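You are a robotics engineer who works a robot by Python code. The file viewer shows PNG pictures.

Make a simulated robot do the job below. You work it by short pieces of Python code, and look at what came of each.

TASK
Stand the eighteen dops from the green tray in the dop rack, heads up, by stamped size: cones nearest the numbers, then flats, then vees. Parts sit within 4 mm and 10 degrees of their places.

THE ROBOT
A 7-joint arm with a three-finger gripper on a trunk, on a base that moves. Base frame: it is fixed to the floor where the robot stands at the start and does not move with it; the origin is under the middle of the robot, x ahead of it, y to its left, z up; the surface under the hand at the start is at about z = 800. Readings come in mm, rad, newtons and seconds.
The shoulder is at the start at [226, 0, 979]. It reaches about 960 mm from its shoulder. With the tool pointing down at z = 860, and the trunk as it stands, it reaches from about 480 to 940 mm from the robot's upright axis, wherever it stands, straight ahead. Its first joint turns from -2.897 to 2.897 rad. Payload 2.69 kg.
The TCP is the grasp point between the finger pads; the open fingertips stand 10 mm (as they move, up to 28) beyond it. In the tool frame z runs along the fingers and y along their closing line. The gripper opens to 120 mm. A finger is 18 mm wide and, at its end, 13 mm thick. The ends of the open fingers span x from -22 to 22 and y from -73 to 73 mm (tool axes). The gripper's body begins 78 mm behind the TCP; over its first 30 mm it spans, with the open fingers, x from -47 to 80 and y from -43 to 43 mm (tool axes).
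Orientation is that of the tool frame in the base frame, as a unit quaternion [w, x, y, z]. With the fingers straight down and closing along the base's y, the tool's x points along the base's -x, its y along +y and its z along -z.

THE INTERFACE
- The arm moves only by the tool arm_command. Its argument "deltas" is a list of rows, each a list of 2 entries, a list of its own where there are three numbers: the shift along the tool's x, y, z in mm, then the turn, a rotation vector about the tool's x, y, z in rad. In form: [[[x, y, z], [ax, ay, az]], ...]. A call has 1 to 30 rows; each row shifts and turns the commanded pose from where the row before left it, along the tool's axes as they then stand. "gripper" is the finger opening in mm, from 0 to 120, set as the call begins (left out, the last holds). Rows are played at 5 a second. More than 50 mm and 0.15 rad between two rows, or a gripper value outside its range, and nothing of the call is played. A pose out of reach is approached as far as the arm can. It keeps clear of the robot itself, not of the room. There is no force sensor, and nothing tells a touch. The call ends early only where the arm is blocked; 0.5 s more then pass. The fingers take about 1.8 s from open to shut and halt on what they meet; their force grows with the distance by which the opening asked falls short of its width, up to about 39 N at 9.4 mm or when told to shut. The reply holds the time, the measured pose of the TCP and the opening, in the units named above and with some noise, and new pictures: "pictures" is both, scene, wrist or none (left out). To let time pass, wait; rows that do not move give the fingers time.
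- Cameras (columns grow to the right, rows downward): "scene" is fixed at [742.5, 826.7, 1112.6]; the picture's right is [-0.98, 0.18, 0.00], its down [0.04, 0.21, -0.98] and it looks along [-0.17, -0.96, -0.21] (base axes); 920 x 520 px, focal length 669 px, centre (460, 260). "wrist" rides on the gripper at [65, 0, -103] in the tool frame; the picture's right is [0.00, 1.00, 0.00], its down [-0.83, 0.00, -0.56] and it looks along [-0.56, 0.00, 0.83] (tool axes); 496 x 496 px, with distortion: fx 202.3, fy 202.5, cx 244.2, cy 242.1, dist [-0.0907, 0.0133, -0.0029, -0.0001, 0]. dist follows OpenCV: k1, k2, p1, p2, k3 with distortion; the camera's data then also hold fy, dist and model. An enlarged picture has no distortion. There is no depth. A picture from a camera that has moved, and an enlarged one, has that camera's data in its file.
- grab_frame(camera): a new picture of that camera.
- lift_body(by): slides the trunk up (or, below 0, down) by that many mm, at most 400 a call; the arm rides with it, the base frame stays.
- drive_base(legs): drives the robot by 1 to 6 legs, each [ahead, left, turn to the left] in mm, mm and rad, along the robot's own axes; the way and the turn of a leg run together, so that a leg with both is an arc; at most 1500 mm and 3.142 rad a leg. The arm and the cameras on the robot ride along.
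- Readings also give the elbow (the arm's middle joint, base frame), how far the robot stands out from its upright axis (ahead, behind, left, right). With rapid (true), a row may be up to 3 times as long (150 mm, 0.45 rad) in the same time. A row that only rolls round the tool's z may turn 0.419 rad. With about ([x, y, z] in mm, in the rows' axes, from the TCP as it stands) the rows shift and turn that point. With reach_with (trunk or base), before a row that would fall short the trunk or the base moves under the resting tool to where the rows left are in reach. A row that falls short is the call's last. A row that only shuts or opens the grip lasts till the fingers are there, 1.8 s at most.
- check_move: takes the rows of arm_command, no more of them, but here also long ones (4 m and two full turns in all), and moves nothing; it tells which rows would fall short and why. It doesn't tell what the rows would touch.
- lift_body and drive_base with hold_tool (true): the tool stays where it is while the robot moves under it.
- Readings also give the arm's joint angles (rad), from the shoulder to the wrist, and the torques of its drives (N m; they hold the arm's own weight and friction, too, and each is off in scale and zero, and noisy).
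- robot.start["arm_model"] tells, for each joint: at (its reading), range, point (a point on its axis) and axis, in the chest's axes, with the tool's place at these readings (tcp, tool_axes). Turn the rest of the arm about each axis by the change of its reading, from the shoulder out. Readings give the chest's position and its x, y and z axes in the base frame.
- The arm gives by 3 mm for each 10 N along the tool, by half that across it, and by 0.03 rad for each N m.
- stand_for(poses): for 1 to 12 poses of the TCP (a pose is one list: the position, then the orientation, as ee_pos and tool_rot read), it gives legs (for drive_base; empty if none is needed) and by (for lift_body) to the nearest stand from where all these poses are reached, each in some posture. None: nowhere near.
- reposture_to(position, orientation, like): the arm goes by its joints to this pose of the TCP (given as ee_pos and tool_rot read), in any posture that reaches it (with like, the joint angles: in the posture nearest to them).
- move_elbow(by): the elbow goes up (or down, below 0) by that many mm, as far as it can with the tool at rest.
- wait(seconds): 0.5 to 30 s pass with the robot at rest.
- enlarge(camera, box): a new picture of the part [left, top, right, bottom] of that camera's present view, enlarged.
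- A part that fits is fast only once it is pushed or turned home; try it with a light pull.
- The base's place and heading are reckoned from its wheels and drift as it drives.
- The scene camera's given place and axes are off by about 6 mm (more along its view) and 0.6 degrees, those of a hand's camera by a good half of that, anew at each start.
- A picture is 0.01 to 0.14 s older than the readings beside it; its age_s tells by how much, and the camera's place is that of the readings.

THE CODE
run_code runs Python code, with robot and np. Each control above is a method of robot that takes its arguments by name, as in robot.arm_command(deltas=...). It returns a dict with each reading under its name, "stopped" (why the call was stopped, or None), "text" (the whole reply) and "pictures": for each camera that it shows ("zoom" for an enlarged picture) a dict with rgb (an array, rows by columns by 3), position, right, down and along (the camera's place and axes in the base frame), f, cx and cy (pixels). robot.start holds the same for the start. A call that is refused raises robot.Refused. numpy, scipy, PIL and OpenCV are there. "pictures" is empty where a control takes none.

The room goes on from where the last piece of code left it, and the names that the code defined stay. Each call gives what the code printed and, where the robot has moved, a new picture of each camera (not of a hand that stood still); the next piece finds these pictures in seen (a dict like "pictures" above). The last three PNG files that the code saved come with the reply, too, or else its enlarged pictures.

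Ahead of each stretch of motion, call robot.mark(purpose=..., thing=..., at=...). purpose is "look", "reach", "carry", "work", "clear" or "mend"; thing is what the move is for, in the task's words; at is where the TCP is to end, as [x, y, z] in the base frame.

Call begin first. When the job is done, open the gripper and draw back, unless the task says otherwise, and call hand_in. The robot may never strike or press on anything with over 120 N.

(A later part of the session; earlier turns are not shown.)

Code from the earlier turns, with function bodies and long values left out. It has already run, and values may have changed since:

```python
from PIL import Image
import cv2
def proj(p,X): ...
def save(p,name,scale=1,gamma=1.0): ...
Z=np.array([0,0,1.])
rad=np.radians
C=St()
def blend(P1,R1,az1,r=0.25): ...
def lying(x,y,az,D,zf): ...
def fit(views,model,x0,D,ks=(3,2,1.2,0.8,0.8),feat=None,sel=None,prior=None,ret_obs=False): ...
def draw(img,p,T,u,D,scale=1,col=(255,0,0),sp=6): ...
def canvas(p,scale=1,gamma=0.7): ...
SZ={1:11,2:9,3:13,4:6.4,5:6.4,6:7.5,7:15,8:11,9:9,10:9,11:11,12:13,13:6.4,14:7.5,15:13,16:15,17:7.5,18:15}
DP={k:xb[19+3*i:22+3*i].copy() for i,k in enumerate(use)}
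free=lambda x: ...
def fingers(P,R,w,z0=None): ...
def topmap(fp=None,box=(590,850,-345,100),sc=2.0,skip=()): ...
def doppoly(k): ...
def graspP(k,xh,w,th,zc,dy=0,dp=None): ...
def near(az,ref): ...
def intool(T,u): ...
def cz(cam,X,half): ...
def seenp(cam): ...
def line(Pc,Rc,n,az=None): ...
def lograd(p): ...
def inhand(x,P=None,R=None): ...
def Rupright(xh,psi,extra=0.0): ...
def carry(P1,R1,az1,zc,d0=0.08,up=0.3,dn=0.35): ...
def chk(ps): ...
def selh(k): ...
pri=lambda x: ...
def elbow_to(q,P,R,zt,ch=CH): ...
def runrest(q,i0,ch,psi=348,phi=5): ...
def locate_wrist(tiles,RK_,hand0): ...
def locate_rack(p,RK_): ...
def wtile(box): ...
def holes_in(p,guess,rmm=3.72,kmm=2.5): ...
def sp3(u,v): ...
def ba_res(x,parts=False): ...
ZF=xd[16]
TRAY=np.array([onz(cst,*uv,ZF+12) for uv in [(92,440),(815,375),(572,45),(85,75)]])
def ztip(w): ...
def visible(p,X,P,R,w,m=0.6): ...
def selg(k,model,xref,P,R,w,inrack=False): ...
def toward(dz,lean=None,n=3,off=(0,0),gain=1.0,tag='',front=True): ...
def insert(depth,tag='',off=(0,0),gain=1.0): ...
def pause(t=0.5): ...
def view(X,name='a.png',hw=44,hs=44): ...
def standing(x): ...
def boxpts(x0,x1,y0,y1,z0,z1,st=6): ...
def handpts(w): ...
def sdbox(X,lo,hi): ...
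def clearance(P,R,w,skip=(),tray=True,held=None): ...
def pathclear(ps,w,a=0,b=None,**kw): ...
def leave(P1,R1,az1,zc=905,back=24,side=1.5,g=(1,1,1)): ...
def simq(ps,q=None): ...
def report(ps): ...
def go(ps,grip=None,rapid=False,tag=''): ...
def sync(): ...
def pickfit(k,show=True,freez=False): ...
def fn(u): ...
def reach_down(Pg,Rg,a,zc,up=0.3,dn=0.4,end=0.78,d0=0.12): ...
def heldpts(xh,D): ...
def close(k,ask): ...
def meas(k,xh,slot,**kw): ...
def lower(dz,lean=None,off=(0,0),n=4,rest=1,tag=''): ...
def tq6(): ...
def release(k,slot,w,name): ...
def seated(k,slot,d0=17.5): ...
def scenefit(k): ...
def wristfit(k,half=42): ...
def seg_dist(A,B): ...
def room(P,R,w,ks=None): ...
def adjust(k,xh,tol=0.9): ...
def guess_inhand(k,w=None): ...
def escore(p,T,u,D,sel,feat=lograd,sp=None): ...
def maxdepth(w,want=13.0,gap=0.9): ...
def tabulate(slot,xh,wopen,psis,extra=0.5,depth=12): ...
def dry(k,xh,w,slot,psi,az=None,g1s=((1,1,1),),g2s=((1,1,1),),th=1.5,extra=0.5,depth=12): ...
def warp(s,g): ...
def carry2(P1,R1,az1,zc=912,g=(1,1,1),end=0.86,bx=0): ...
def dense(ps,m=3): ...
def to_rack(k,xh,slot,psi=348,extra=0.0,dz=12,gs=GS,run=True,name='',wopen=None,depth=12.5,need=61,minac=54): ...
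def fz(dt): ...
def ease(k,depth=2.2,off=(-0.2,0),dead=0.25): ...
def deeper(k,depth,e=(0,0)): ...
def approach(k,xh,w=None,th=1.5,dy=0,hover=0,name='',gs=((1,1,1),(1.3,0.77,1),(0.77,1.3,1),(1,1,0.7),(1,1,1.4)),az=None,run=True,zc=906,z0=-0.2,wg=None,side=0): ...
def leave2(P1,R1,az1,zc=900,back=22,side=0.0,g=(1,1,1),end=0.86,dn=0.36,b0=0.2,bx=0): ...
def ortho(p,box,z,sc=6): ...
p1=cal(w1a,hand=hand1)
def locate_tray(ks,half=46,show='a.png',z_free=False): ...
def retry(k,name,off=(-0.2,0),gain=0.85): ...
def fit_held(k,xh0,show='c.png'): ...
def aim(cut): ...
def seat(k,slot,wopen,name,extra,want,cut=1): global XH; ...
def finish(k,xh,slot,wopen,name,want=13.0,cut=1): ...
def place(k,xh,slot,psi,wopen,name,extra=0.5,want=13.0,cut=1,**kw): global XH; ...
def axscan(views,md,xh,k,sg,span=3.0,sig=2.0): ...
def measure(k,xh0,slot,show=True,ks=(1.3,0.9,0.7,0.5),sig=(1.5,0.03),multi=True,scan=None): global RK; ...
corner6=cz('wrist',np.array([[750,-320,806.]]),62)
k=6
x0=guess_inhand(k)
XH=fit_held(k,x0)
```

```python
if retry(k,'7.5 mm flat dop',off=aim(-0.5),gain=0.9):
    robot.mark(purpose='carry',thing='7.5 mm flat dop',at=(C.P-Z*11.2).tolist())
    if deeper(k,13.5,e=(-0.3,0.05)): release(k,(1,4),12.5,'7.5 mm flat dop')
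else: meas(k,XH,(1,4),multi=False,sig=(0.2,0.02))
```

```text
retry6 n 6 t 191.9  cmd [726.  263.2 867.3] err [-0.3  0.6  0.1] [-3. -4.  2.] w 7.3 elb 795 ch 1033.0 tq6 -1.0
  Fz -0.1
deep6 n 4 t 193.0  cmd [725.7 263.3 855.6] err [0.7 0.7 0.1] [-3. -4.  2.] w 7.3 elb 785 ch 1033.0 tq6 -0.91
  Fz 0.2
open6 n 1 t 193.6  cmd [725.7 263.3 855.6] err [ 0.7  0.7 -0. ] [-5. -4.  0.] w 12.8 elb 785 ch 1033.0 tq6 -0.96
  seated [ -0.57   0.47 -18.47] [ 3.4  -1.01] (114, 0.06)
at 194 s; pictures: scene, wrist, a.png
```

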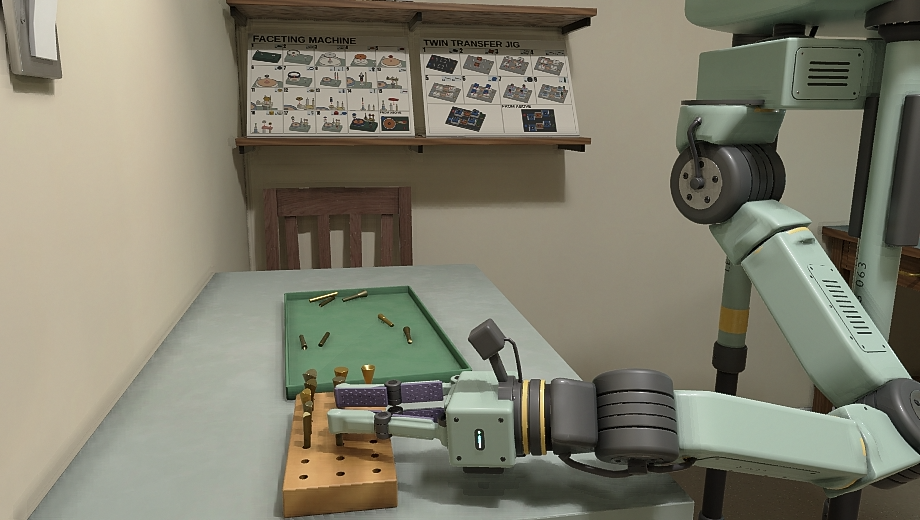

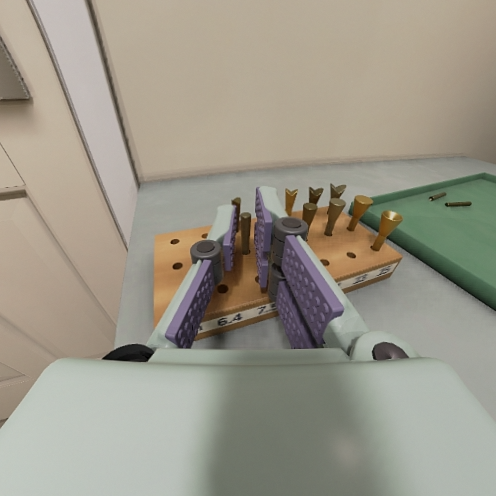

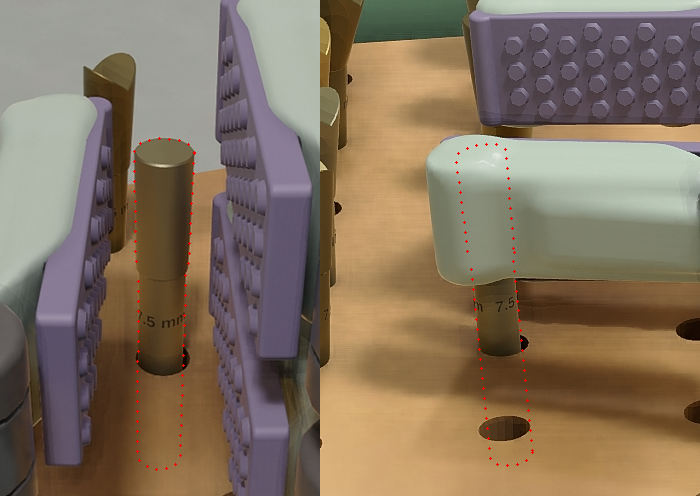

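```python
zs4=cz('scene',np.array([750,-315,808.]),22)
T0=np.array([797,-303.5,ZF+3.2]);x=np.r_[T0,rad(203),0.12]
w4=[p1,corner6,zs4]
for kk in ((3,2),(1.2,0.8,0.6)): x,info=fit(w4,free,x,6.4,ks=kk,sel=lambda p,o:(o[:,0]<46))
X4=x;T,u=free(x);print('D4',T,T+50*u,np.degrees(x[3:]),info);DP[4]=np.array([x[0],x[1],x[3]])
for j in (3,5):
    x,info=fit([p1,zs4],lambda x:lying(x[0],x[1],x[2],SZ[j],ZF),DP[j],SZ[j],ks=(1.5,1,0.7));print(j,(x-DP[j])*[1,1,57.3],x*[1,1,57.3],info)
box=(690,815,-345,-285);ims=[]
for p,z in ((p1,ZF),(corner6,ZF),(p1,ZF+12),(corner6,ZF+12)):
    im,f=ortho(p,box,z,5)
    cv2.polylines(im,[f(TRAY)],True,(255,255,255),1)
    for j in (3,4,5): cv2.polylines(im,[f(doppoly(j))],True,(255,255,0),1)
    ims.append(im)
Image.fromarray(np.hstack(ims)).save('a.png')
im=canvas(zs4,gamma=0.7);draw(im,zs4,*free(X4),6.4,sp=10)
for z,c in ((ZF,(255,255,255)),(ZF+12,(0,255,255))):
    L=TRAY[2:4].copy();L[:,2]=z;cv2.polylines(im,[proj(zs4,L).round().astype(np.int32)],False,c,1)
Image.fromarray(im[100:420]).save('b.png')
```

```text
D4 [ 796.04 -304.1   807.18] [ 749.22 -320.01  814.55] [198.77   8.48] (263, 0.18)
3 [-0.22  0.16  0.21] [ 740.49 -296.55 -143.12] (344, 0.16)
5 [-0.15  0.12  0.1 ] [ 755.79 -317.14   64.91] (211, 0.21)
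at 194 s; pictures: a.png, b.png
```

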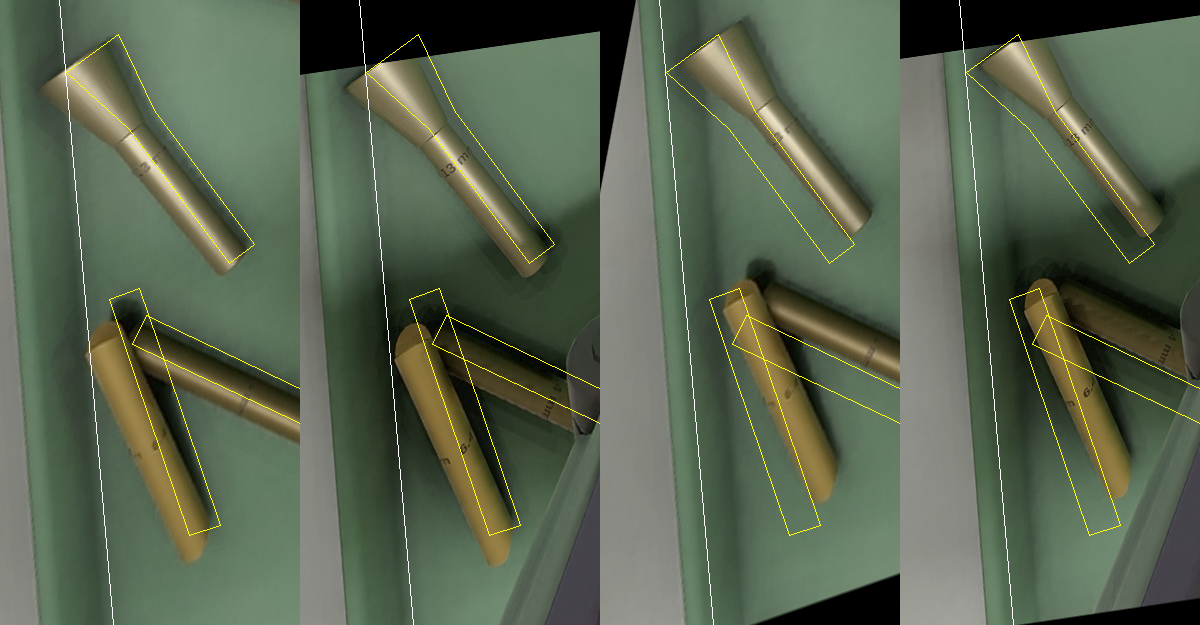

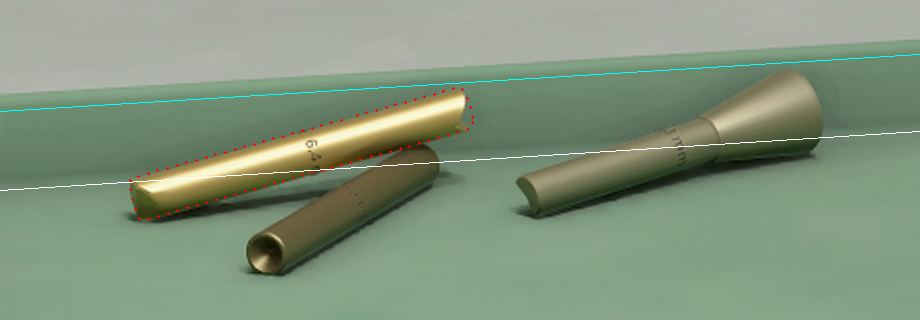

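```python
for xh in (27,29,31,33):
    for dy in (0.8,1.5):
        Pg,Rg=graspP(3,xh,12.5,rad(1),0,dy=dy);print(xh,dy,room(Pg,Rg,12.5))
sv=DP[3].copy()
for sh in ((4,12),(4,14),(2,14)):
    DP[3]=sv+[sh[0],sh[1],0];Pg,Rg=graspP(3,12.5,18,rad(1.5),0);print(sh,room(Pg,Rg,18))
DP[3]=sv;Pg,Rg=graspP(3,31,12.5,rad(1),0,dy=1.2)
Image.fromarray(topmap(fingers(Pg,Rg,12.5),box=(680,815,-345,-255),sc=3.5)).save('a.png')
```

```text
27 0.8 {'B-3': 1.5, 'A-3': 3.8, 'S-3': 2.2, 'S-wall': -0.4}
27 1.5 {'B-3': 2.2, 'A-3': 4.5, 'S-3': 1.5, 'S-wall': 0.2}
29 0.8 {'B-3': 1.9, 'A-3': 3.8, 'S-3': 2.2, 'S-wall': 0.6}
29 1.5 {'B-3': 2.6, 'A-3': 4.5, 'S-3': 1.5, 'S-wall': 1.2}
31 0.8 {'B-3': 2.3, 'A-3': 3.8, 'S-3': 2.2, 'S-4': 3.9, 'S-wall': 1.7}
31 1.5 {'B-3': 3.0, 'A-3': 4.5, 'S-3': 1.5, 'S-4': 4.3, 'S-wall': 2.3}
33 0.8 {'B-3': 2.7, 'A-3': 3.8, 'S-3': 2.2, 'S-4': 2.5, 'S-wall': 2.7}
33 1.5 {'B-3': 3.4, 'A-3': 4.5, 'S-3': 1.5, 'S-4': 3.1, 'S-wall': 3.3}
(4, 12) {'B-3': 2.5, 'S-3': 3.2, 'S-wall': 0.5}
(4, 14) {'B-3': 2.5, 'S-3': 3.2, 'S-wall': 2.5}
(2, 14) {'B-3': 2.5, 'S-3': 3.2, 'S-wall': 2.7}
at 194 s; pictures: a.png
```

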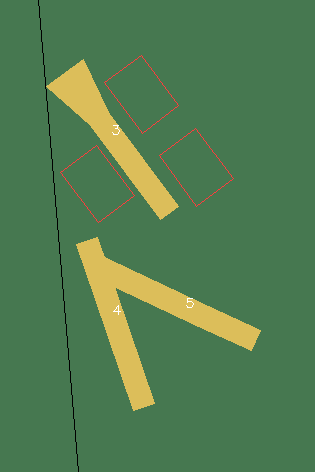

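```python
k=3
if approach(k,31.5,th=0.8,dy=1.0,hover=18,name='13 mm cone dop',z0=0.8):
    locate_tray([3,5,9],show='a.png');print(intool(*lying(*DP[3],13,ZF))[:2],room(C.Ph-Z*18,C.Rh,12.5))
```

```text
room {'B-3': 2.6, 'A-3': 4.0, 'S-3': 2.0, 'S-4': 3.6, 'S-wall': 2.1}
  rows 30 steps [31.91  0.14] qend [-0.16  1.75  1.64  1.44  1.4   1.53  1.23] armclear 59 268 margin 0.17 j4
  path {'table': (20.1, 5), 'rack': (13.3, 5), 'tray': (43.1, 47), 'dops': (5.0, 5)} [[-1.0, 29.0, 51.0], [-0.0, 12.0, 42.0], [-0.0, 3.0, 33.0], [0.0, 0.0, 25.0]]
reach3 n 30 t 200.0  cmd [ 725.  -307.1  848.9] err [0.8 1.3 1.7] [ 0. -3.  1.] w 12.8 elb 1089 ch 1032.6 tq6 -0.16
    3 [ 0.64 -0.93 -0.22] (160, 0.1)
    5 [ 0.03 -1.26 -0.03] (35, 0.03)
    9 [ 0.78 -1.19  0.47] (123, 0.1)
  hand shift [-0.61  0.83  1.43  0.53] vs cmd [-0.23  1.5   1.35]
(array([-17.37,  -2.35,  43.11]), array([32.46, -2.12, 38.96])) {'B-3': 3.9, 'S-3': 0.7, 'S-4': 4.1, 'S-wall': 3.6}
at 200 s; pictures: scene, wrist, a.png
```

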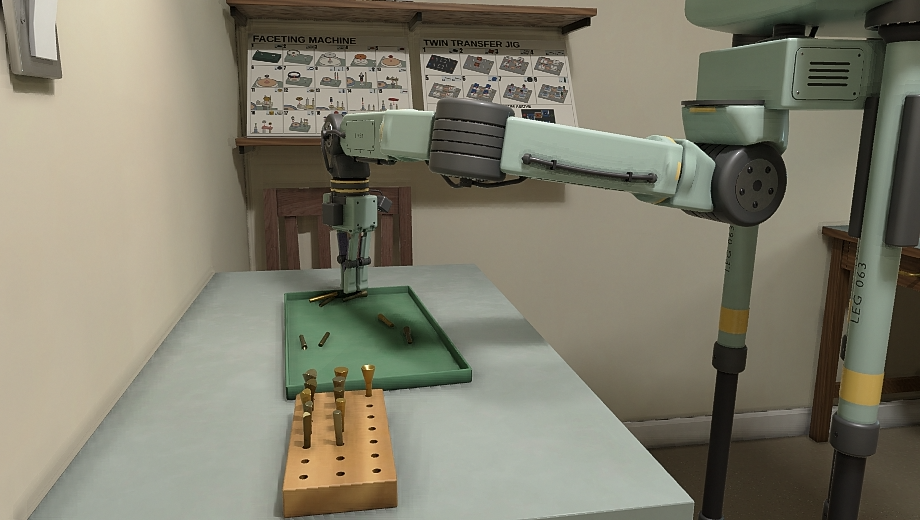

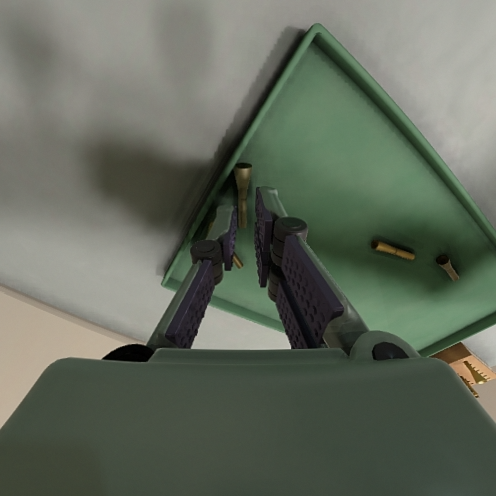

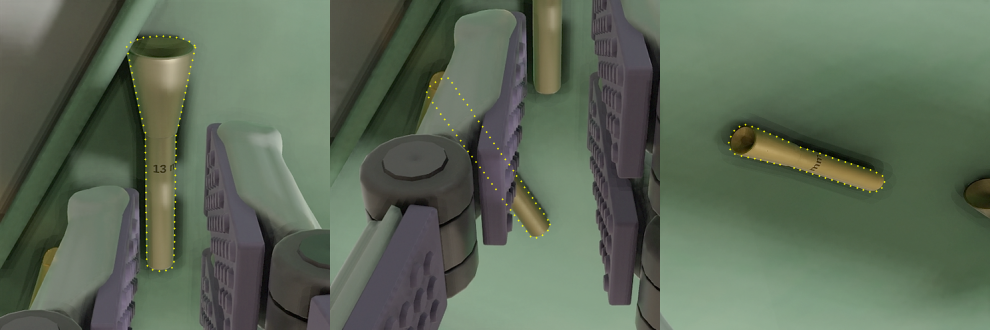

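```python
def axes():
    hx=C.R[:,0].copy();hx[2]=0;hx/=np.linalg.norm(hx);hy=C.R[:,1].copy();hy[2]=0;hy/=np.linalg.norm(hy);return hx,hy
hx,hy=axes();B0=C.P-hy*0.9+hx*0.6;B0[2]=0
go([(B0+Z*z,C.R) for z in (846,839.5,833.5,830.9)],tag='down3');sync()
close(3,4);print(C.w)
T,u=lying(*DP[3],13,ZF);zw=cz('wrist',T+30*u,50);save(zw,'b.png',0.8,0.65)
if 6<C.w<9.5:
    d=np.array([2,15.5,0.]);P0_=C.P.copy()
    robot.mark(purpose='work',thing='13 mm cone dop',at=(P0_+d).tolist())
    go([(P0_+d*f+Z*z,C.R) for f,z in ((0.1,1.2),(0.4,2),(0.75,1.8),(0.95,0.8),(1,0.3))],tag='drag3');sync()
    DP[3]=DP[3]+np.r_[d[:2]+hy[:2]*2.3,rad(2.5)];pickfit(3)
```

```text
down3 n 4 t 201.2  cmd [ 725.1 -308.2  830.9] err [0.1 0.6 1.7] [ 0. -3.  1.] w 12.8 elb 1078 ch 1032.6 tq6 -0.12
close3 n 1 t 201.8  cmd [ 725.1 -308.2  830.9] err [0.2 0.8 1.6] [ 0. -3.  1.] w 7.5 elb 1078 ch 1032.6 tq6 -0.2
7.5
drag3 n 5 t 203.1  cmd [ 727.1 -292.7  831.2] err [0.3 2.  1.4] [-1. -3.  1.] w 7.5 elb 1078 ch 1032.6 tq6 -0.16
  D 3 moved [ 0.52 -0.62  0.43] (120, 0.13) in tool (array([-18.34,   0.7 ,  24.7 ]), array([31.43, -1.77, 20.61]))
at 203 s; pictures: scene, wrist, b.png, a.png
```

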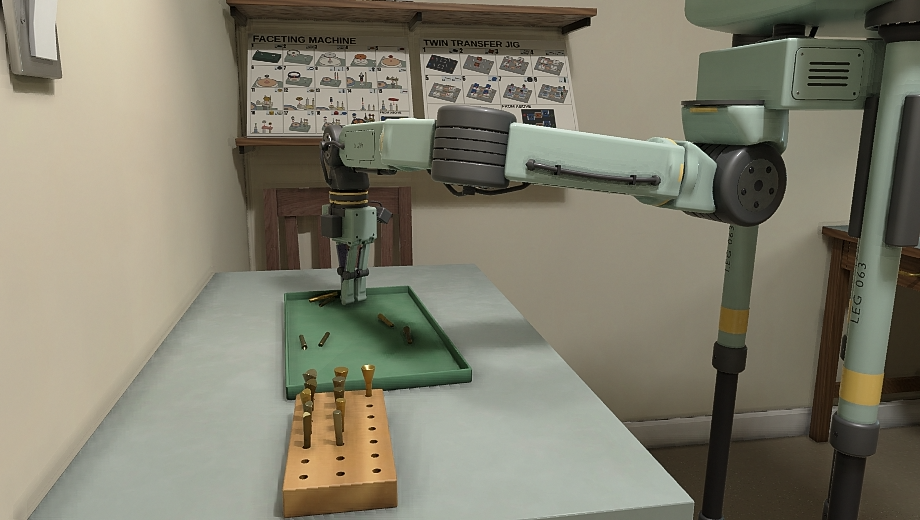

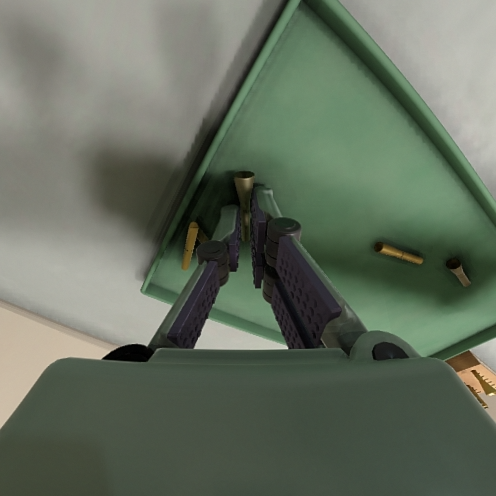

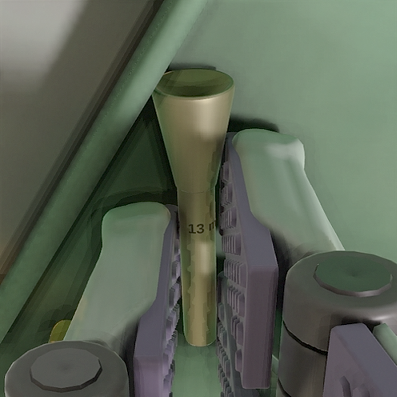

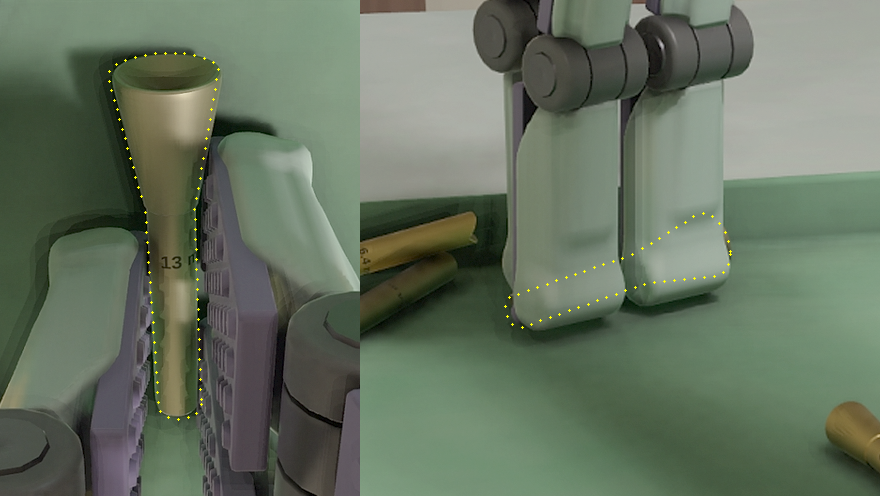

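```python
k=3;Pg,Rg=graspP(k,12.0,19,rad(1.5),0.1);print(room(Pg,Rg,19));Pc=Pg-np.r_[C.dP[:2],0];P0_=C.P.copy()
fn=blend(Pc,Rg,near(DP[k][2],C.az),r=0.45);ps=[(C.P.copy(),C.R.copy())]+[fn(u) for u in np.linspace(0,1,5)[1:]]
robot.mark(purpose='reach',thing='13 mm cone dop',at=Pg.tolist())
go(ps,grip=19,tag='slide3');sync();pickfit(k)
```

```text
{'B-3': 3.0, 'S-3': 3.6, 'S-wall': 3.4}
slide3 n 5 t 205.0  cmd [ 712.  -305.6  831. ] err [ 0.8 -0.   1.6] [-1. -6. -3.] w 18.9 elb 1088 ch 1032.6 tq6 -0.16
  D 3 moved [-0.49 -0.87  0.07] (177, 0.15) in tool (array([-37.38,   0.68,  25.4 ]), array([12.4 ,  0.61, 20.62]))
at 205 s; pictures: scene, wrist, a.png
```

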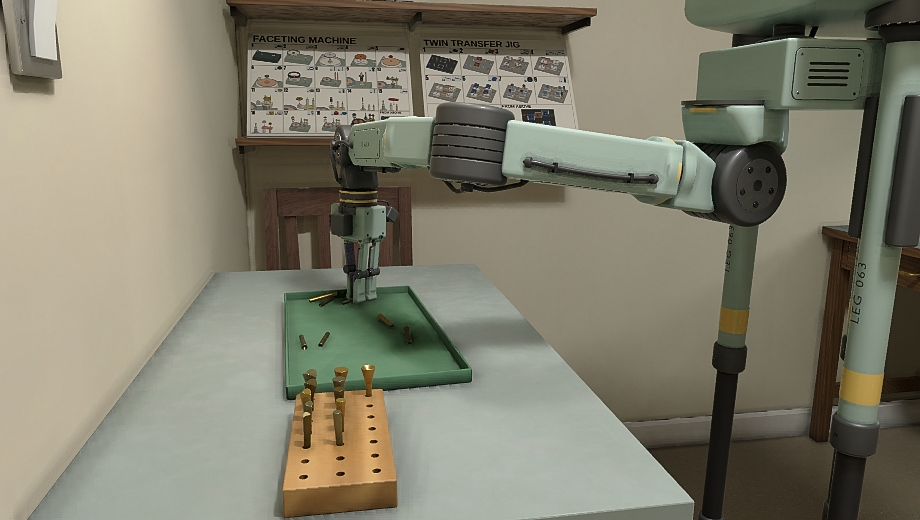

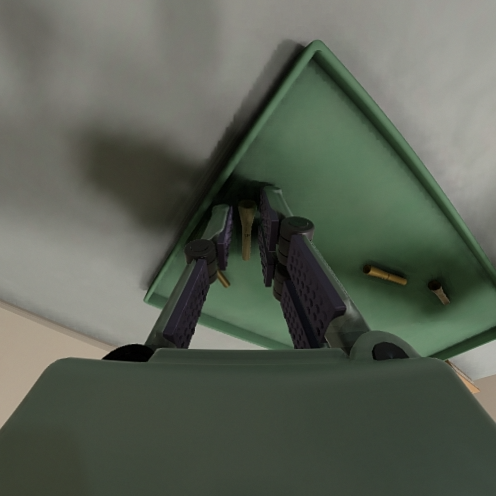

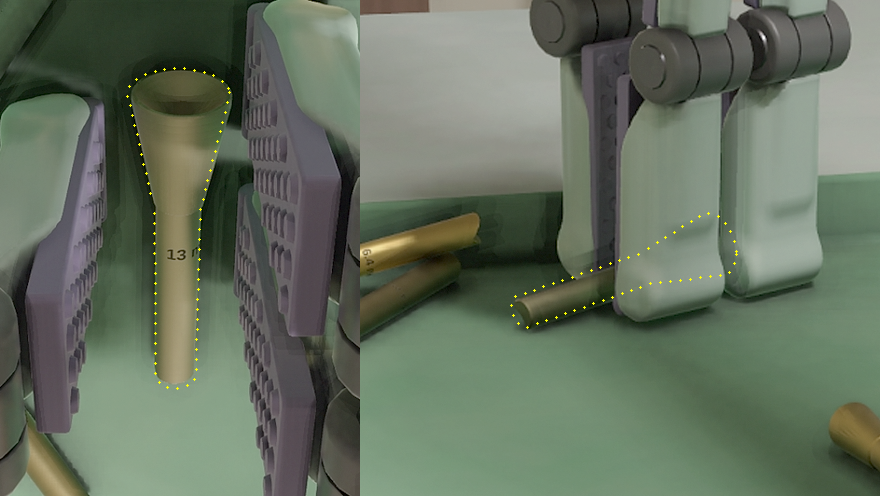

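```python
k=3;x0=guess_inhand(k);close(k,8);XH=fit_held(k,x0)
if 10<C.w<13.8: place(k,XH,(0,1),328,17.5,'13 mm cone dop',extra=0.5,want=13,cut=-0.7)
```

```text
close3 n 1 t 205.8  cmd [ 712.  -305.6  831. ] err [-0.9 -0.1  2.2] [-2. -4. -2.] w 12.5 elb 1088 ch 1032.6 tq6 -0.08
  held [-37.375, 0.492, 25.402, -0.022, -0.096] (87, 0.19) 0.36
  g (1, 1, 1) rows 27 step 0.14 armclear 65 q6min 0.64 mg 0.19 [-1.98  0.84  1.56  2.02  1.2   0.75  1.01] path {'table': (33.0, 53), 'rack': (9.0, 53), 'tray': (37.5, 9), 'dops': (2.3, 53)} final {'table': 13.0, 'rack': 1.8, 'dops': -0.3}
carry3 n 27 t 211.6  cmd [698.6 189.8 874.8] err [ 1.5  0.1 -0.3] [-4. -3.  2.] w 12.5 elb 796 ch 1034.0 tq6 -0.98
  real armclear at depth 63 [-1.95  0.84  1.5   2.03  1.23  0.76  0.94]
  rack [747.07 230.7 ] 10 0.12 | holes 8 0.08 | xh [-39.024, 0.605, 26.638, -0.016, -0.101] (213, 0.08) score [0.4  0.44]
  tail-hole [ 2.4  -0.72  6.86] lean deg [-0.09 -0.1 ]
  vis-cmd [ 1.51  0.11 -0.47] [-5.4 -1.5  0.2]
near3 n 5 t 212.7  cmd [696.5 190.4 869.2] err [0.8 1.7 1.1] [-2. -2. -0.] w 12.5 elb 790 ch 1034.0 tq6 -0.92
  rack [747.07 230.7 ] 10 0.12 | holes 8 0.05 | xh [-39.163, 0.686, 27.404, -0.018, -0.107] (210, 0.11) score [0.39 0.34]
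  tail-hole [-0.17 -0.18  2.05] lean deg [-0.28  0.15]
  vis-cmd [0.5  0.52 0.63] [-4.8 -0.7  0.9]
  depth 13 {'table': 14.7, 'rack': 3.8, 'dops': 1.5}
ease3 n 5 t 214.0  cmd [696.9 190.4 865.3] err [-0.  -0.9  0.1] [-2. -2. -0.] w 12.5 elb 791 ch 1034.0 tq6 -0.93
  Fz -0.0 +-0.4
deep3 n 4 t 215.3  cmd [696.7 190.5 854.1] err [1.  0.9 0.8] [-4. -4. -1.] w 12.5 elb 783 ch 1034.1 tq6 -1.0
  Fz 0.2
open3 n 1 t 215.8  cmd [696.7 190.5 854.1] err [1.  1.  0.8] [-4. -4. -1.] w 17.3 elb 783 ch 1034.1 tq6 -0.89
  seated [ -0.75   0.18 -17.77] [1.28 1.01] (138, 0.06)
at 216 s; pictures: scene, wrist, c.png, b.png, a.png
```

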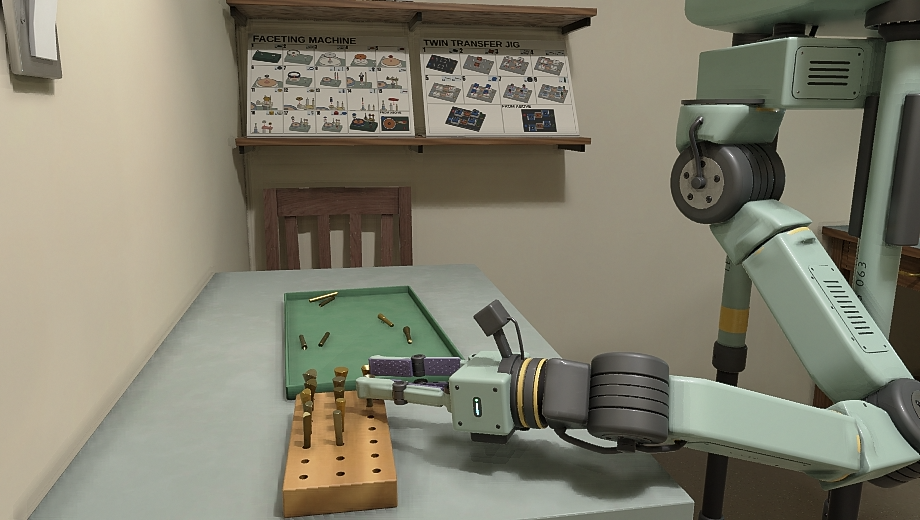

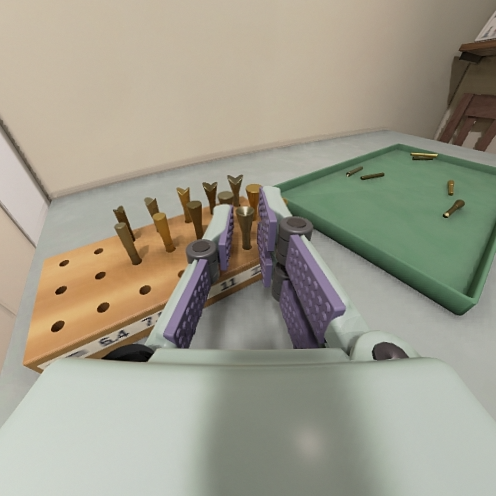

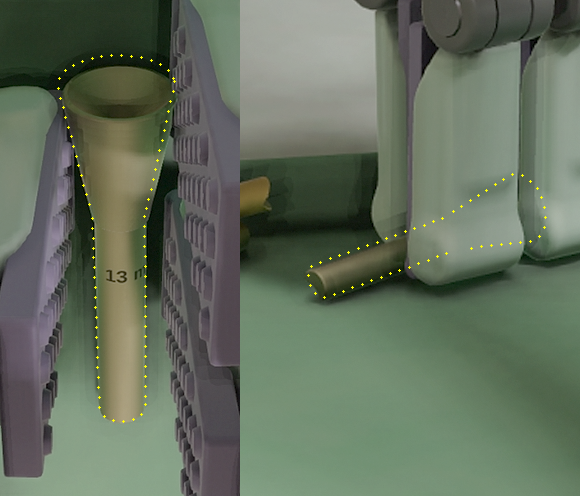

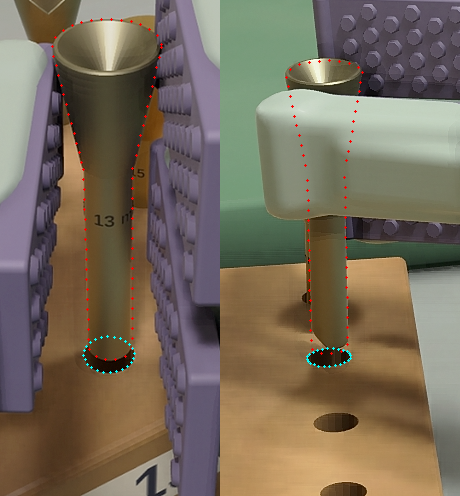

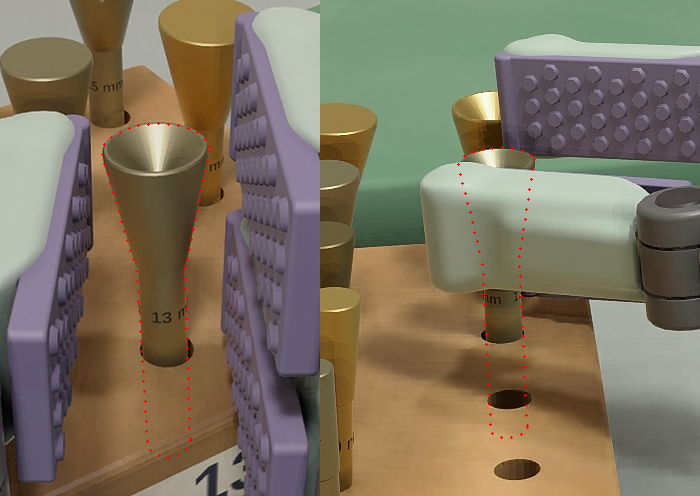

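```python
k=11;d,info=scenefit(k);print(DP[k]*[1,1,57.3],d,info,wristfit(k)[:2])
if np.abs(d[:2]).max()<2 and approach(k,11,name='11 mm cone dop',z0=-0.2): pickfit(k)
```

```text
[649.76 -65.14 -89.66] [ 0.07  1.64 -0.82] (90, 0.08) (array([-0.14,  0.26, -0.55]), (119, 0.08))
  room {'B-11': 3.3, 'S-11': 3.5}
  rows 23 steps [25.2   0.14] qend [-0.76  1.84  1.65  2.03  1.37  1.41  0.32] armclear 66 266 margin 0.20 j4
  path {'table': (29.7, 5), 'rack': (18.8, 5), 'tray': (43.6, 33), 'dops': (7.9, 5)} [[1.0, 12.0, 49.0], [0.0, 2.0, 36.0], [0.0, 0.0, 23.0], [0.0, 0.0, 11.0]]
reach11 n 23 t 220.8  cmd [ 650.  -104.7  830.6] err [-0.1  0.5  1.8] [-2. -1. -3.] w 17.3 elb 1119 ch 1032.5 tq6 -0.16
  D 11 moved [ 0.23 -0.18 -0.96] (213, 0.15) in tool (array([-38.55,  -0.2 ,  24.93]), array([11.32,  0.61, 21.4 ]))
at 221 s; pictures: scene, wrist, a.png
```

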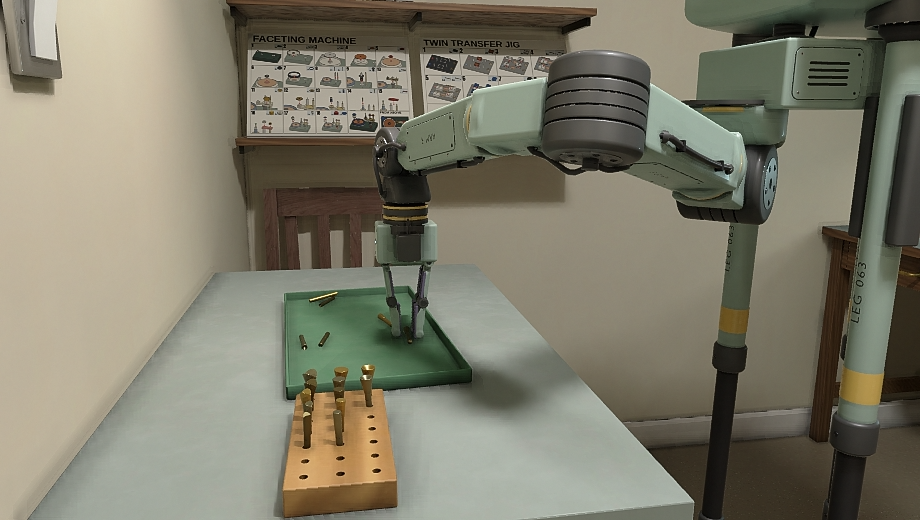

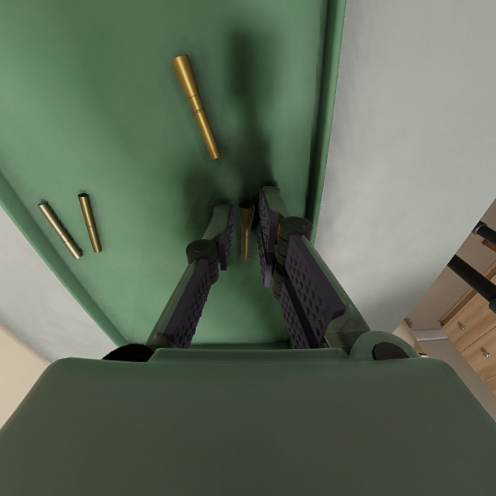

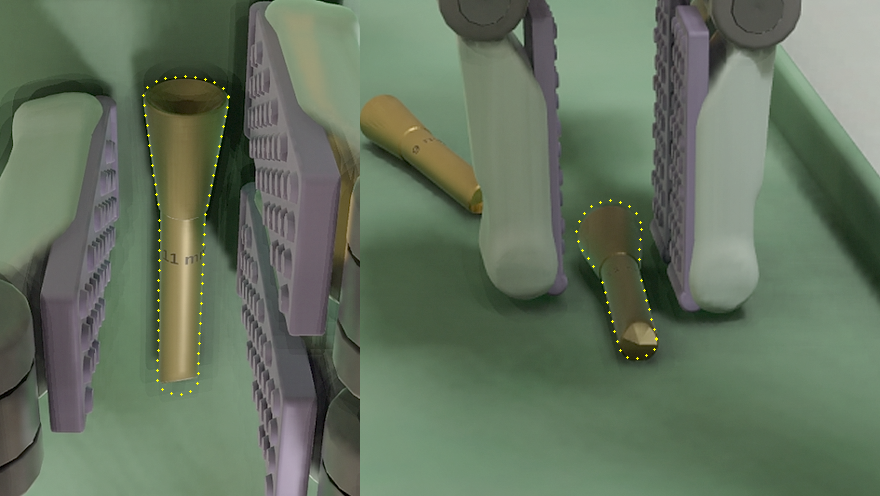

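```python
k=11;x0=guess_inhand(k);x0[0]-=0.4;x0[2]+=0.5;close(k,6.5);XH=fit_held(k,x0)
if 8.5<C.w<12: place(k,XH,(0,2),332,15.5,'11 mm cone dop',extra=1.0,want=13,cut=1)
```

```text
close11 n 1 t 221.6  cmd [ 650.  -104.7  830.6] err [0.  0.4 1.7] [-2. -1. -3.] w 10.5 elb 1119 ch 1032.5 tq6 -0.11
  held [-38.948, 0.179, 25.434, -0.005, -0.071] (114, 0.08) 0.44
  g (1, 1, 1) rows 21 step 0.14 armclear 64 q6min 0.64 mg 0.20 [-2.    0.83  1.55  2.    1.21  0.72  0.99] path {'table': (33.0, 41), 'rack': (9.0, 41), 'tray': (50.2, 21), 'dops': (3.2, 41)} final {'table': 12.9, 'rack': 3.8, 'dops': -0.0}
carry11 n 21 t 226.1  cmd [697.7 215.1 876.1] err [0.4 1.  0.3] [ 1. -7.  3.] w 10.5 elb 796 ch 1032.5 tq6 -0.95
  real armclear at depth 63 [-1.99  0.85  1.51  2.03  1.23  0.71  0.93]
  rack [747.08 230.71] 9 0.11 | holes 7 0.11 | xh [-37.554, 0.562, 26.221, -0.018, -0.078] (200, 0.12) score [0.39 0.42]
  tail-hole [ 1.69 -0.26 10.97] lean deg [0.62 0.47]
  vis-cmd [0.86 0.49 0.55] [-1.7 -4.5  4.6]
near11 n 5 t 227.2  cmd [695.6 215.5 866.3] err [ 0.3 -0.   0.8] [ 1. -6.  3.] w 10.5 elb 791 ch 1032.5 tq6 -0.94
  rack [747.08 230.71] 9 0.11 | holes 7 0.06 | xh [-39.383, 0.462, 26.499, -0.012, -0.078] (192, 0.08) score [0.43 0.45]
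  tail-hole [-0.58  0.35 -0.83] lean deg [0.56 0.15]
  vis-cmd [0.57 0.55 0.41] [-0.6 -3.1  4.3]
  not lined up
at 227 s; pictures: scene, wrist, c.png, a.png, b.png
```

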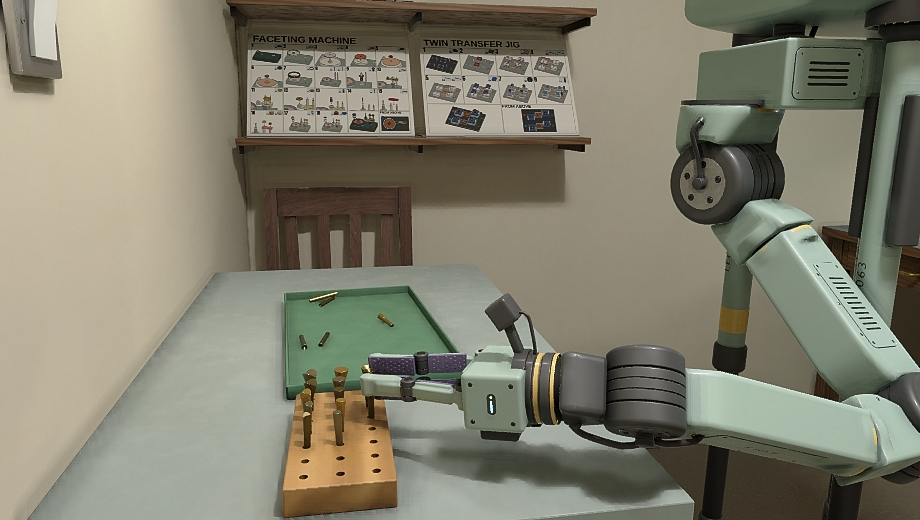

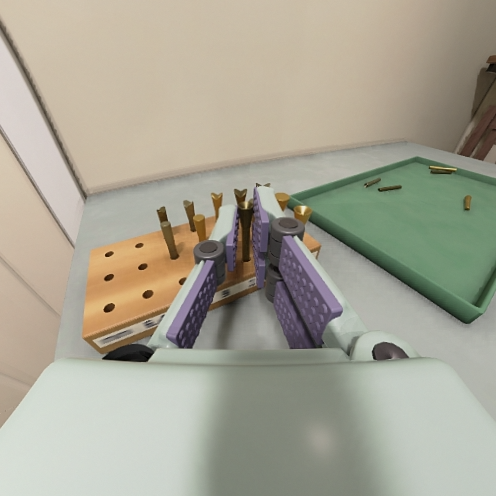

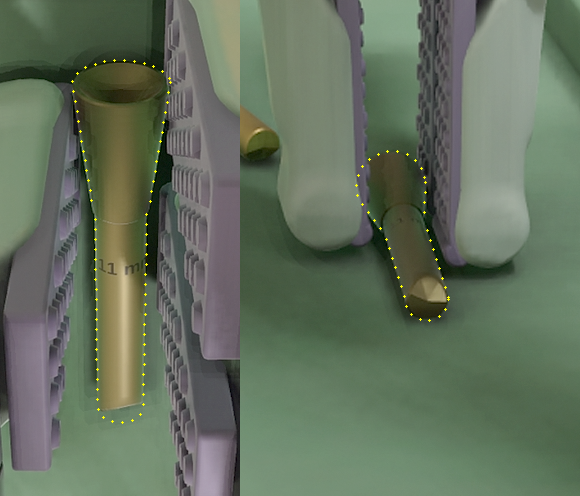

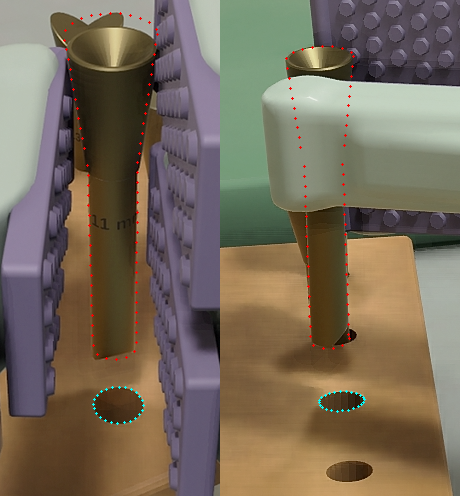

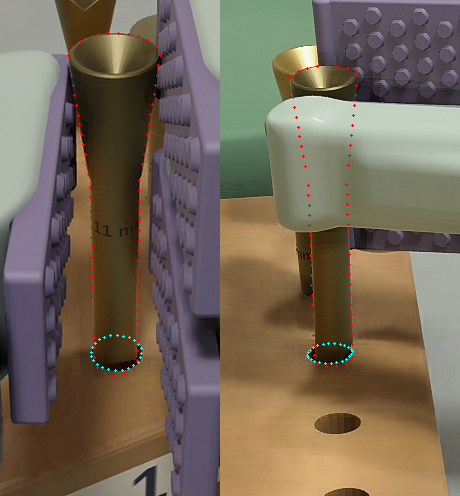

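```python
C.t0=np.array(C.last['joint torques']);C.depth=0.8;d=maxdepth(15.5,13)
if deeper(k,d,e=(0.45,-0.3)): release(k,(0,2),15.5,'11 mm cone dop')
else: meas(k,XH,(0,2),multi=False)
```

```text
depth 13 {'table': 13.1, 'rack': 4.3, 'dops': 1.1}
deep11 n 4 t 228.3  cmd [696.  215.2 854.1] err [-0.1  0.7  1.8] [ 3. -5.  4.] w 10.5 elb 784 ch 1032.5 tq6 -0.87
  Fz -0.2
open11 n 1 t 228.9  cmd [696.  215.2 854.1] err [-0.   0.6  1.8] [ 2. -6. -5.] w 15.8 elb 783 ch 1032.5 tq6 -0.91
  seated [  0.    -0.55 -18.13] [-2.38  0.6 ] (122, 0.06)
at 229 s; pictures: scene, wrist, a.png
```

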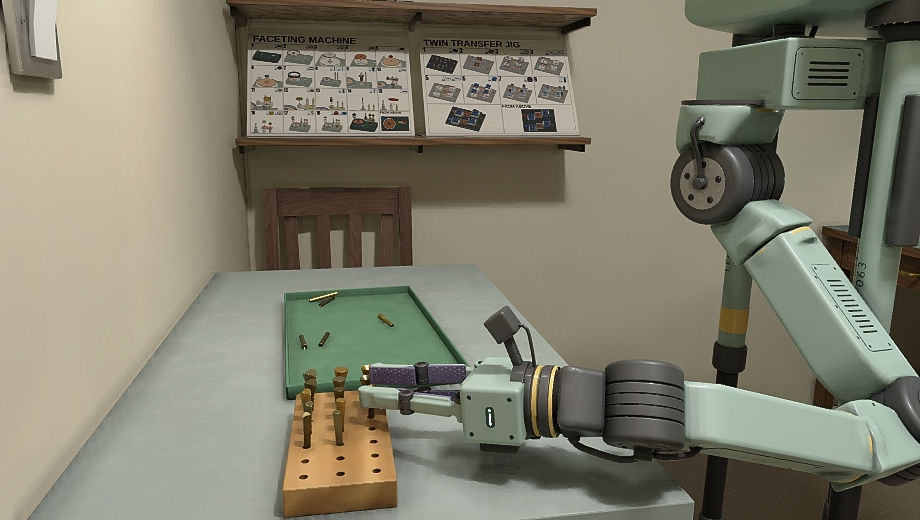

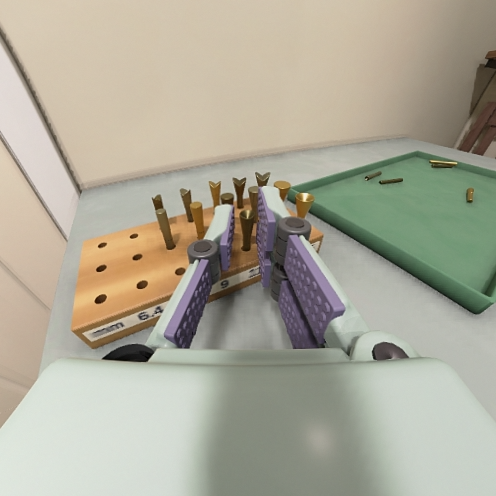

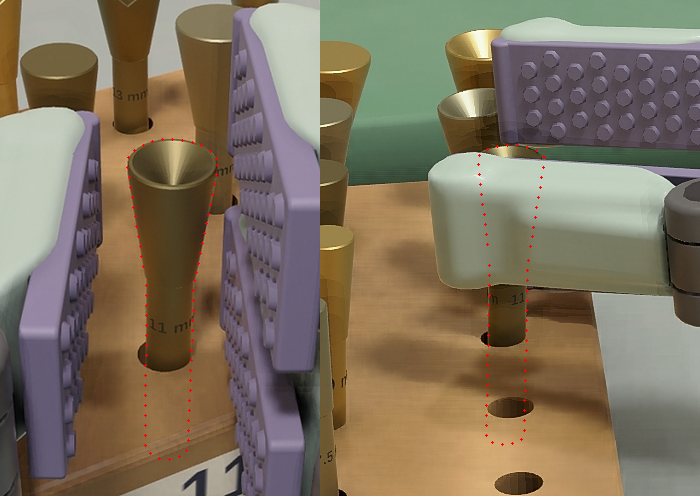

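```python
_ax=axscan
def axscan(views,md,xh,k,sg,span=1.05,sig=1.0): return _ax(views,md,xh,k,sg,span=span,sig=sig)
k=9;d,info=scenefit(k);print(d,info,wristfit(k)[:2])
if np.abs(d[:2]).max()<2 and approach(k,9.3,th=1.0,name='9 mm cone dop',z0=-0.3): pickfit(k)
```

```text
[ 0.16 -0.23  0.16] (75, 0.07) (array([-0.13, -0.2 ,  0.38]), (82, 0.14))
  room {'B-9': 3.3, 'A-9': 4.3, 'S-9': 3.3}
  rows 21 steps [35.76  0.14] qend [-0.53  1.83  1.69  1.84  1.35  1.41 -0.01] armclear 64 266 margin 0.17 j4
  path {'table': (32.1, 5), 'rack': (23.1, 5), 'tray': (47.6, 29), 'dops': (10.4, 5)} [[-0.0, 25.0, 56.0], [-0.0, 7.0, 41.0], [-0.0, 0.0, 26.0], [0.0, -0.0, 13.0]]
reach9 n 21 t 233.4  cmd [ 680.2 -182.9  830.2] err [1.5 0.6 2.4] [-3. -3.  1.] w 15.8 elb 1107 ch 1032.7 tq6 -0.12
  D 9 moved [ 0.16 -1.04  0.53] (161, 0.14) in tool (array([-39.67,   0.81,  24.4 ]), array([10.29,  0.53, 22.42]))
at 233 s; pictures: scene, wrist, a.png
```

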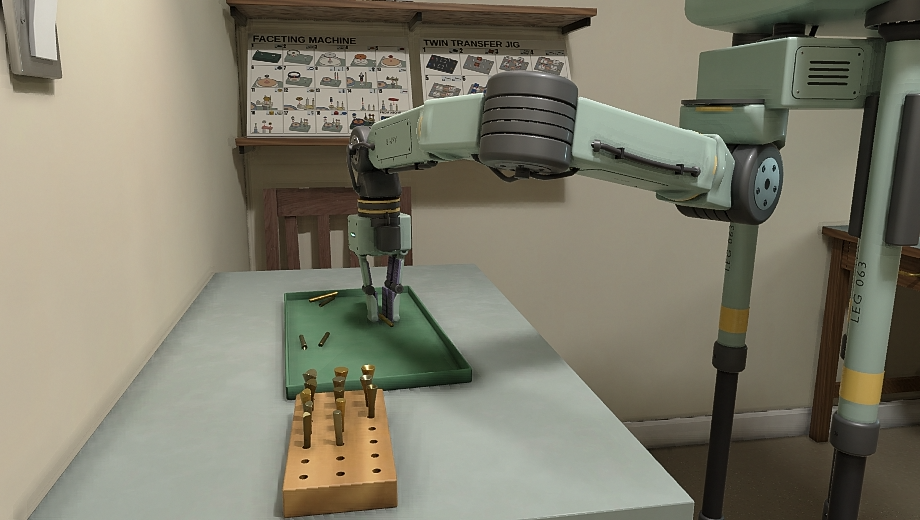

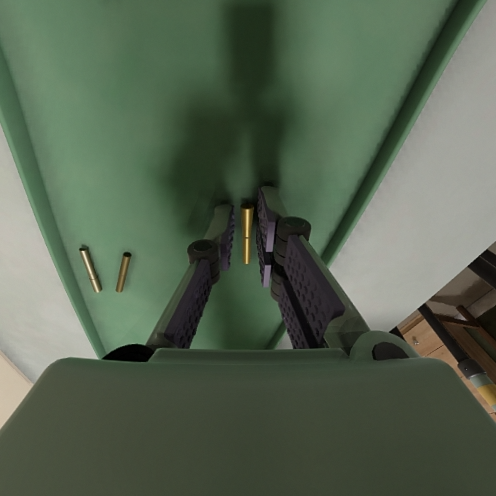

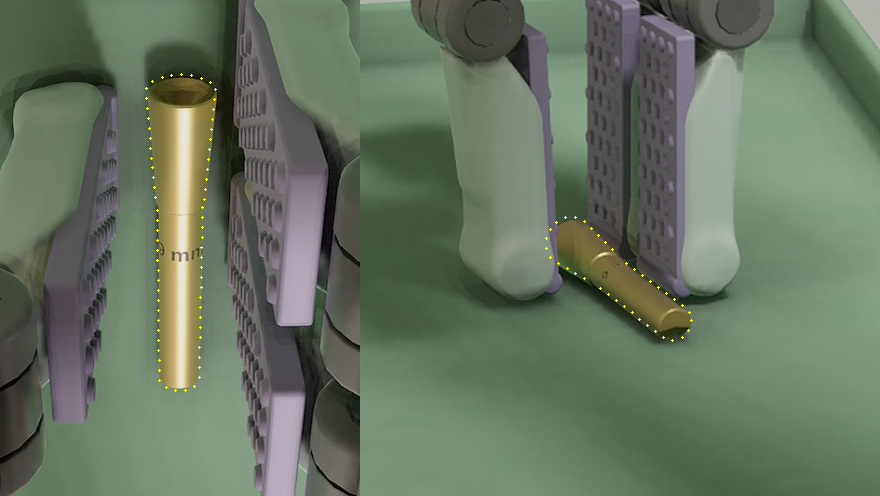

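```python
for xh in (6.5,9):
  for w,dy in ((13,0),(13,-1.5),(11,0),(11,-0.8)):
    Pg,Rg=graspP(14,xh,w,rad(0.8),0,dy=dy);print(xh,w,dy,room(Pg,Rg,w))
near14=cz('wrist',np.array([800,-85,806.]),55)
k=9;x0=guess_inhand(k);x0[0]-=0.6;x0[2]+=0.5;close(k,4.8);XH=fit_held(k,x0)
if 6.5<C.w<10: place(k,XH,(0,3),336,13.5,'9 mm cone dop',extra=2.0,want=13,cut=-0.7)
```

```text
6.5 13 0 {'B-14': 2.7, 'B-wall': 3.1, 'A-14': 3.1, 'A-wall': 1.5, 'S-13': -1.0, 'S-14': 2.7}
6.5 13 -1.5 {'B-14': 1.2, 'B-wall': 4.6, 'A-14': 1.6, 'A-wall': 3.0, 'S-13': -2.5, 'S-14': 4.2}
6.5 11 0 {'B-14': 1.7, 'B-wall': 4.1, 'A-14': 2.1, 'A-wall': 2.5, 'S-13': -0.0, 'S-14': 1.7}
6.5 11 -0.8 {'B-14': 0.9, 'B-wall': 4.9, 'A-14': 1.3, 'A-wall': 3.3, 'S-13': -0.8, 'S-14': 2.6}
9 13 0 {'B-14': 2.7, 'B-wall': 2.9, 'A-14': 3.2, 'A-wall': 1.3, 'S-13': -1.0, 'S-14': 2.8}
9 13 -1.5 {'B-14': 1.2, 'B-wall': 4.4, 'A-14': 1.7, 'A-wall': 2.8, 'S-13': -2.5, 'S-14': 4.3}
9 11 0 {'B-14': 1.7, 'B-wall': 3.9, 'A-14': 2.2, 'A-wall': 2.3, 'S-13': -0.0, 'S-14': 1.8}
9 11 -0.8 {'B-14': 0.9, 'B-wall': 4.7, 'A-14': 1.4, 'A-wall': 3.1, 'S-13': -0.8, 'S-14': 2.6}
close9 n 1 t 234.5  cmd [ 680.2 -182.9  830.2] err [1.4 0.7 2.4] [-6.  2.  1.] w 9.0 elb 1107 ch 1032.7 tq6 -0.11
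  held [-40.27, 1.14, 24.902, -0.032, -0.04] (69, 0.09) 0.47
  g (1, 1, 1) rows 19 step 0.14 armclear 66 q6min 0.51 mg 0.18 [-2.03  0.87  1.58  1.99  1.17  0.64  1.04] path {'table': (33.0, 37), 'rack': (9.0, 37), 'tray': (48.4, 20), 'dops': (3.6, 37)} final {'table': 12.3, 'rack': 4.6, 'dops': 0.5}
carry9 n 19 t 238.7  cmd [697.1 239.5 877.1] err [ 0.8  1.2 -1. ] [ 2. -4. -1.] w 9.0 elb 807 ch 1032.7 tq6 -0.95
  real armclear at depth 65 [-2.01  0.88  1.53  2.    1.19  0.65  0.98]
  rack [747.09 230.72] 8 0.1 | holes 6 0.11 | xh [-40.041, 1.183, 24.984, -0.028, -0.045] (201, 0.06) score [0.46 0.45]
  tail-hole [0.72 1.57 7.86] lean deg [ 1.27 -0.96]
  vis-cmd [ 0.56  1.64 -1.41] [ 0.8 -2.7 -1. ]
near9 n 5 t 239.8  cmd [696.6 237.8 870.4] err [-0.3  1.8  0.4] [ 4. -2. -2.] w 9.0 elb 804 ch 1032.7 tq6 -0.92
  rack [747.1  230.72] 8 0.1 | holes 5 0.07 | xh [-40.145, 1.191, 25.068, -0.027, -0.047] (203, 0.07) score [0.46 0.42]
  tail-hole [ 0.1  -0.88  2.54] lean deg [ 1.24 -0.97]
  vis-cmd [0.36 0.93 0.06] [ 1.1 -1.6 -1.4]
  depth 13 {'table': 12.1, 'rack': 4.4, 'dops': 0.5}
ease9 n 5 t 241.0  cmd [696.8 238.6 866.1] err [0.6 1.8 0.7] [ 3. -5. -2.] w 9.0 elb 799 ch 1032.8 tq6 -0.7
  Fz 1.9 +-0.4
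  rack [747.11 230.72] 7 0.1 | holes 5 0.14 | xh [-40.142, 1.164, 24.849, -0.026, -0.043] (190, 0.06) score [0.46 0.42]
  tail-hole [ 0.39  0.84 -0.49] lean deg [ 1.3  -1.14]
  vis-cmd [0.57 1.8  1.3 ] [ 1.1 -3.8 -2. ]
at 241 s; pictures: scene, wrist, c.png, b.png, a.png
```

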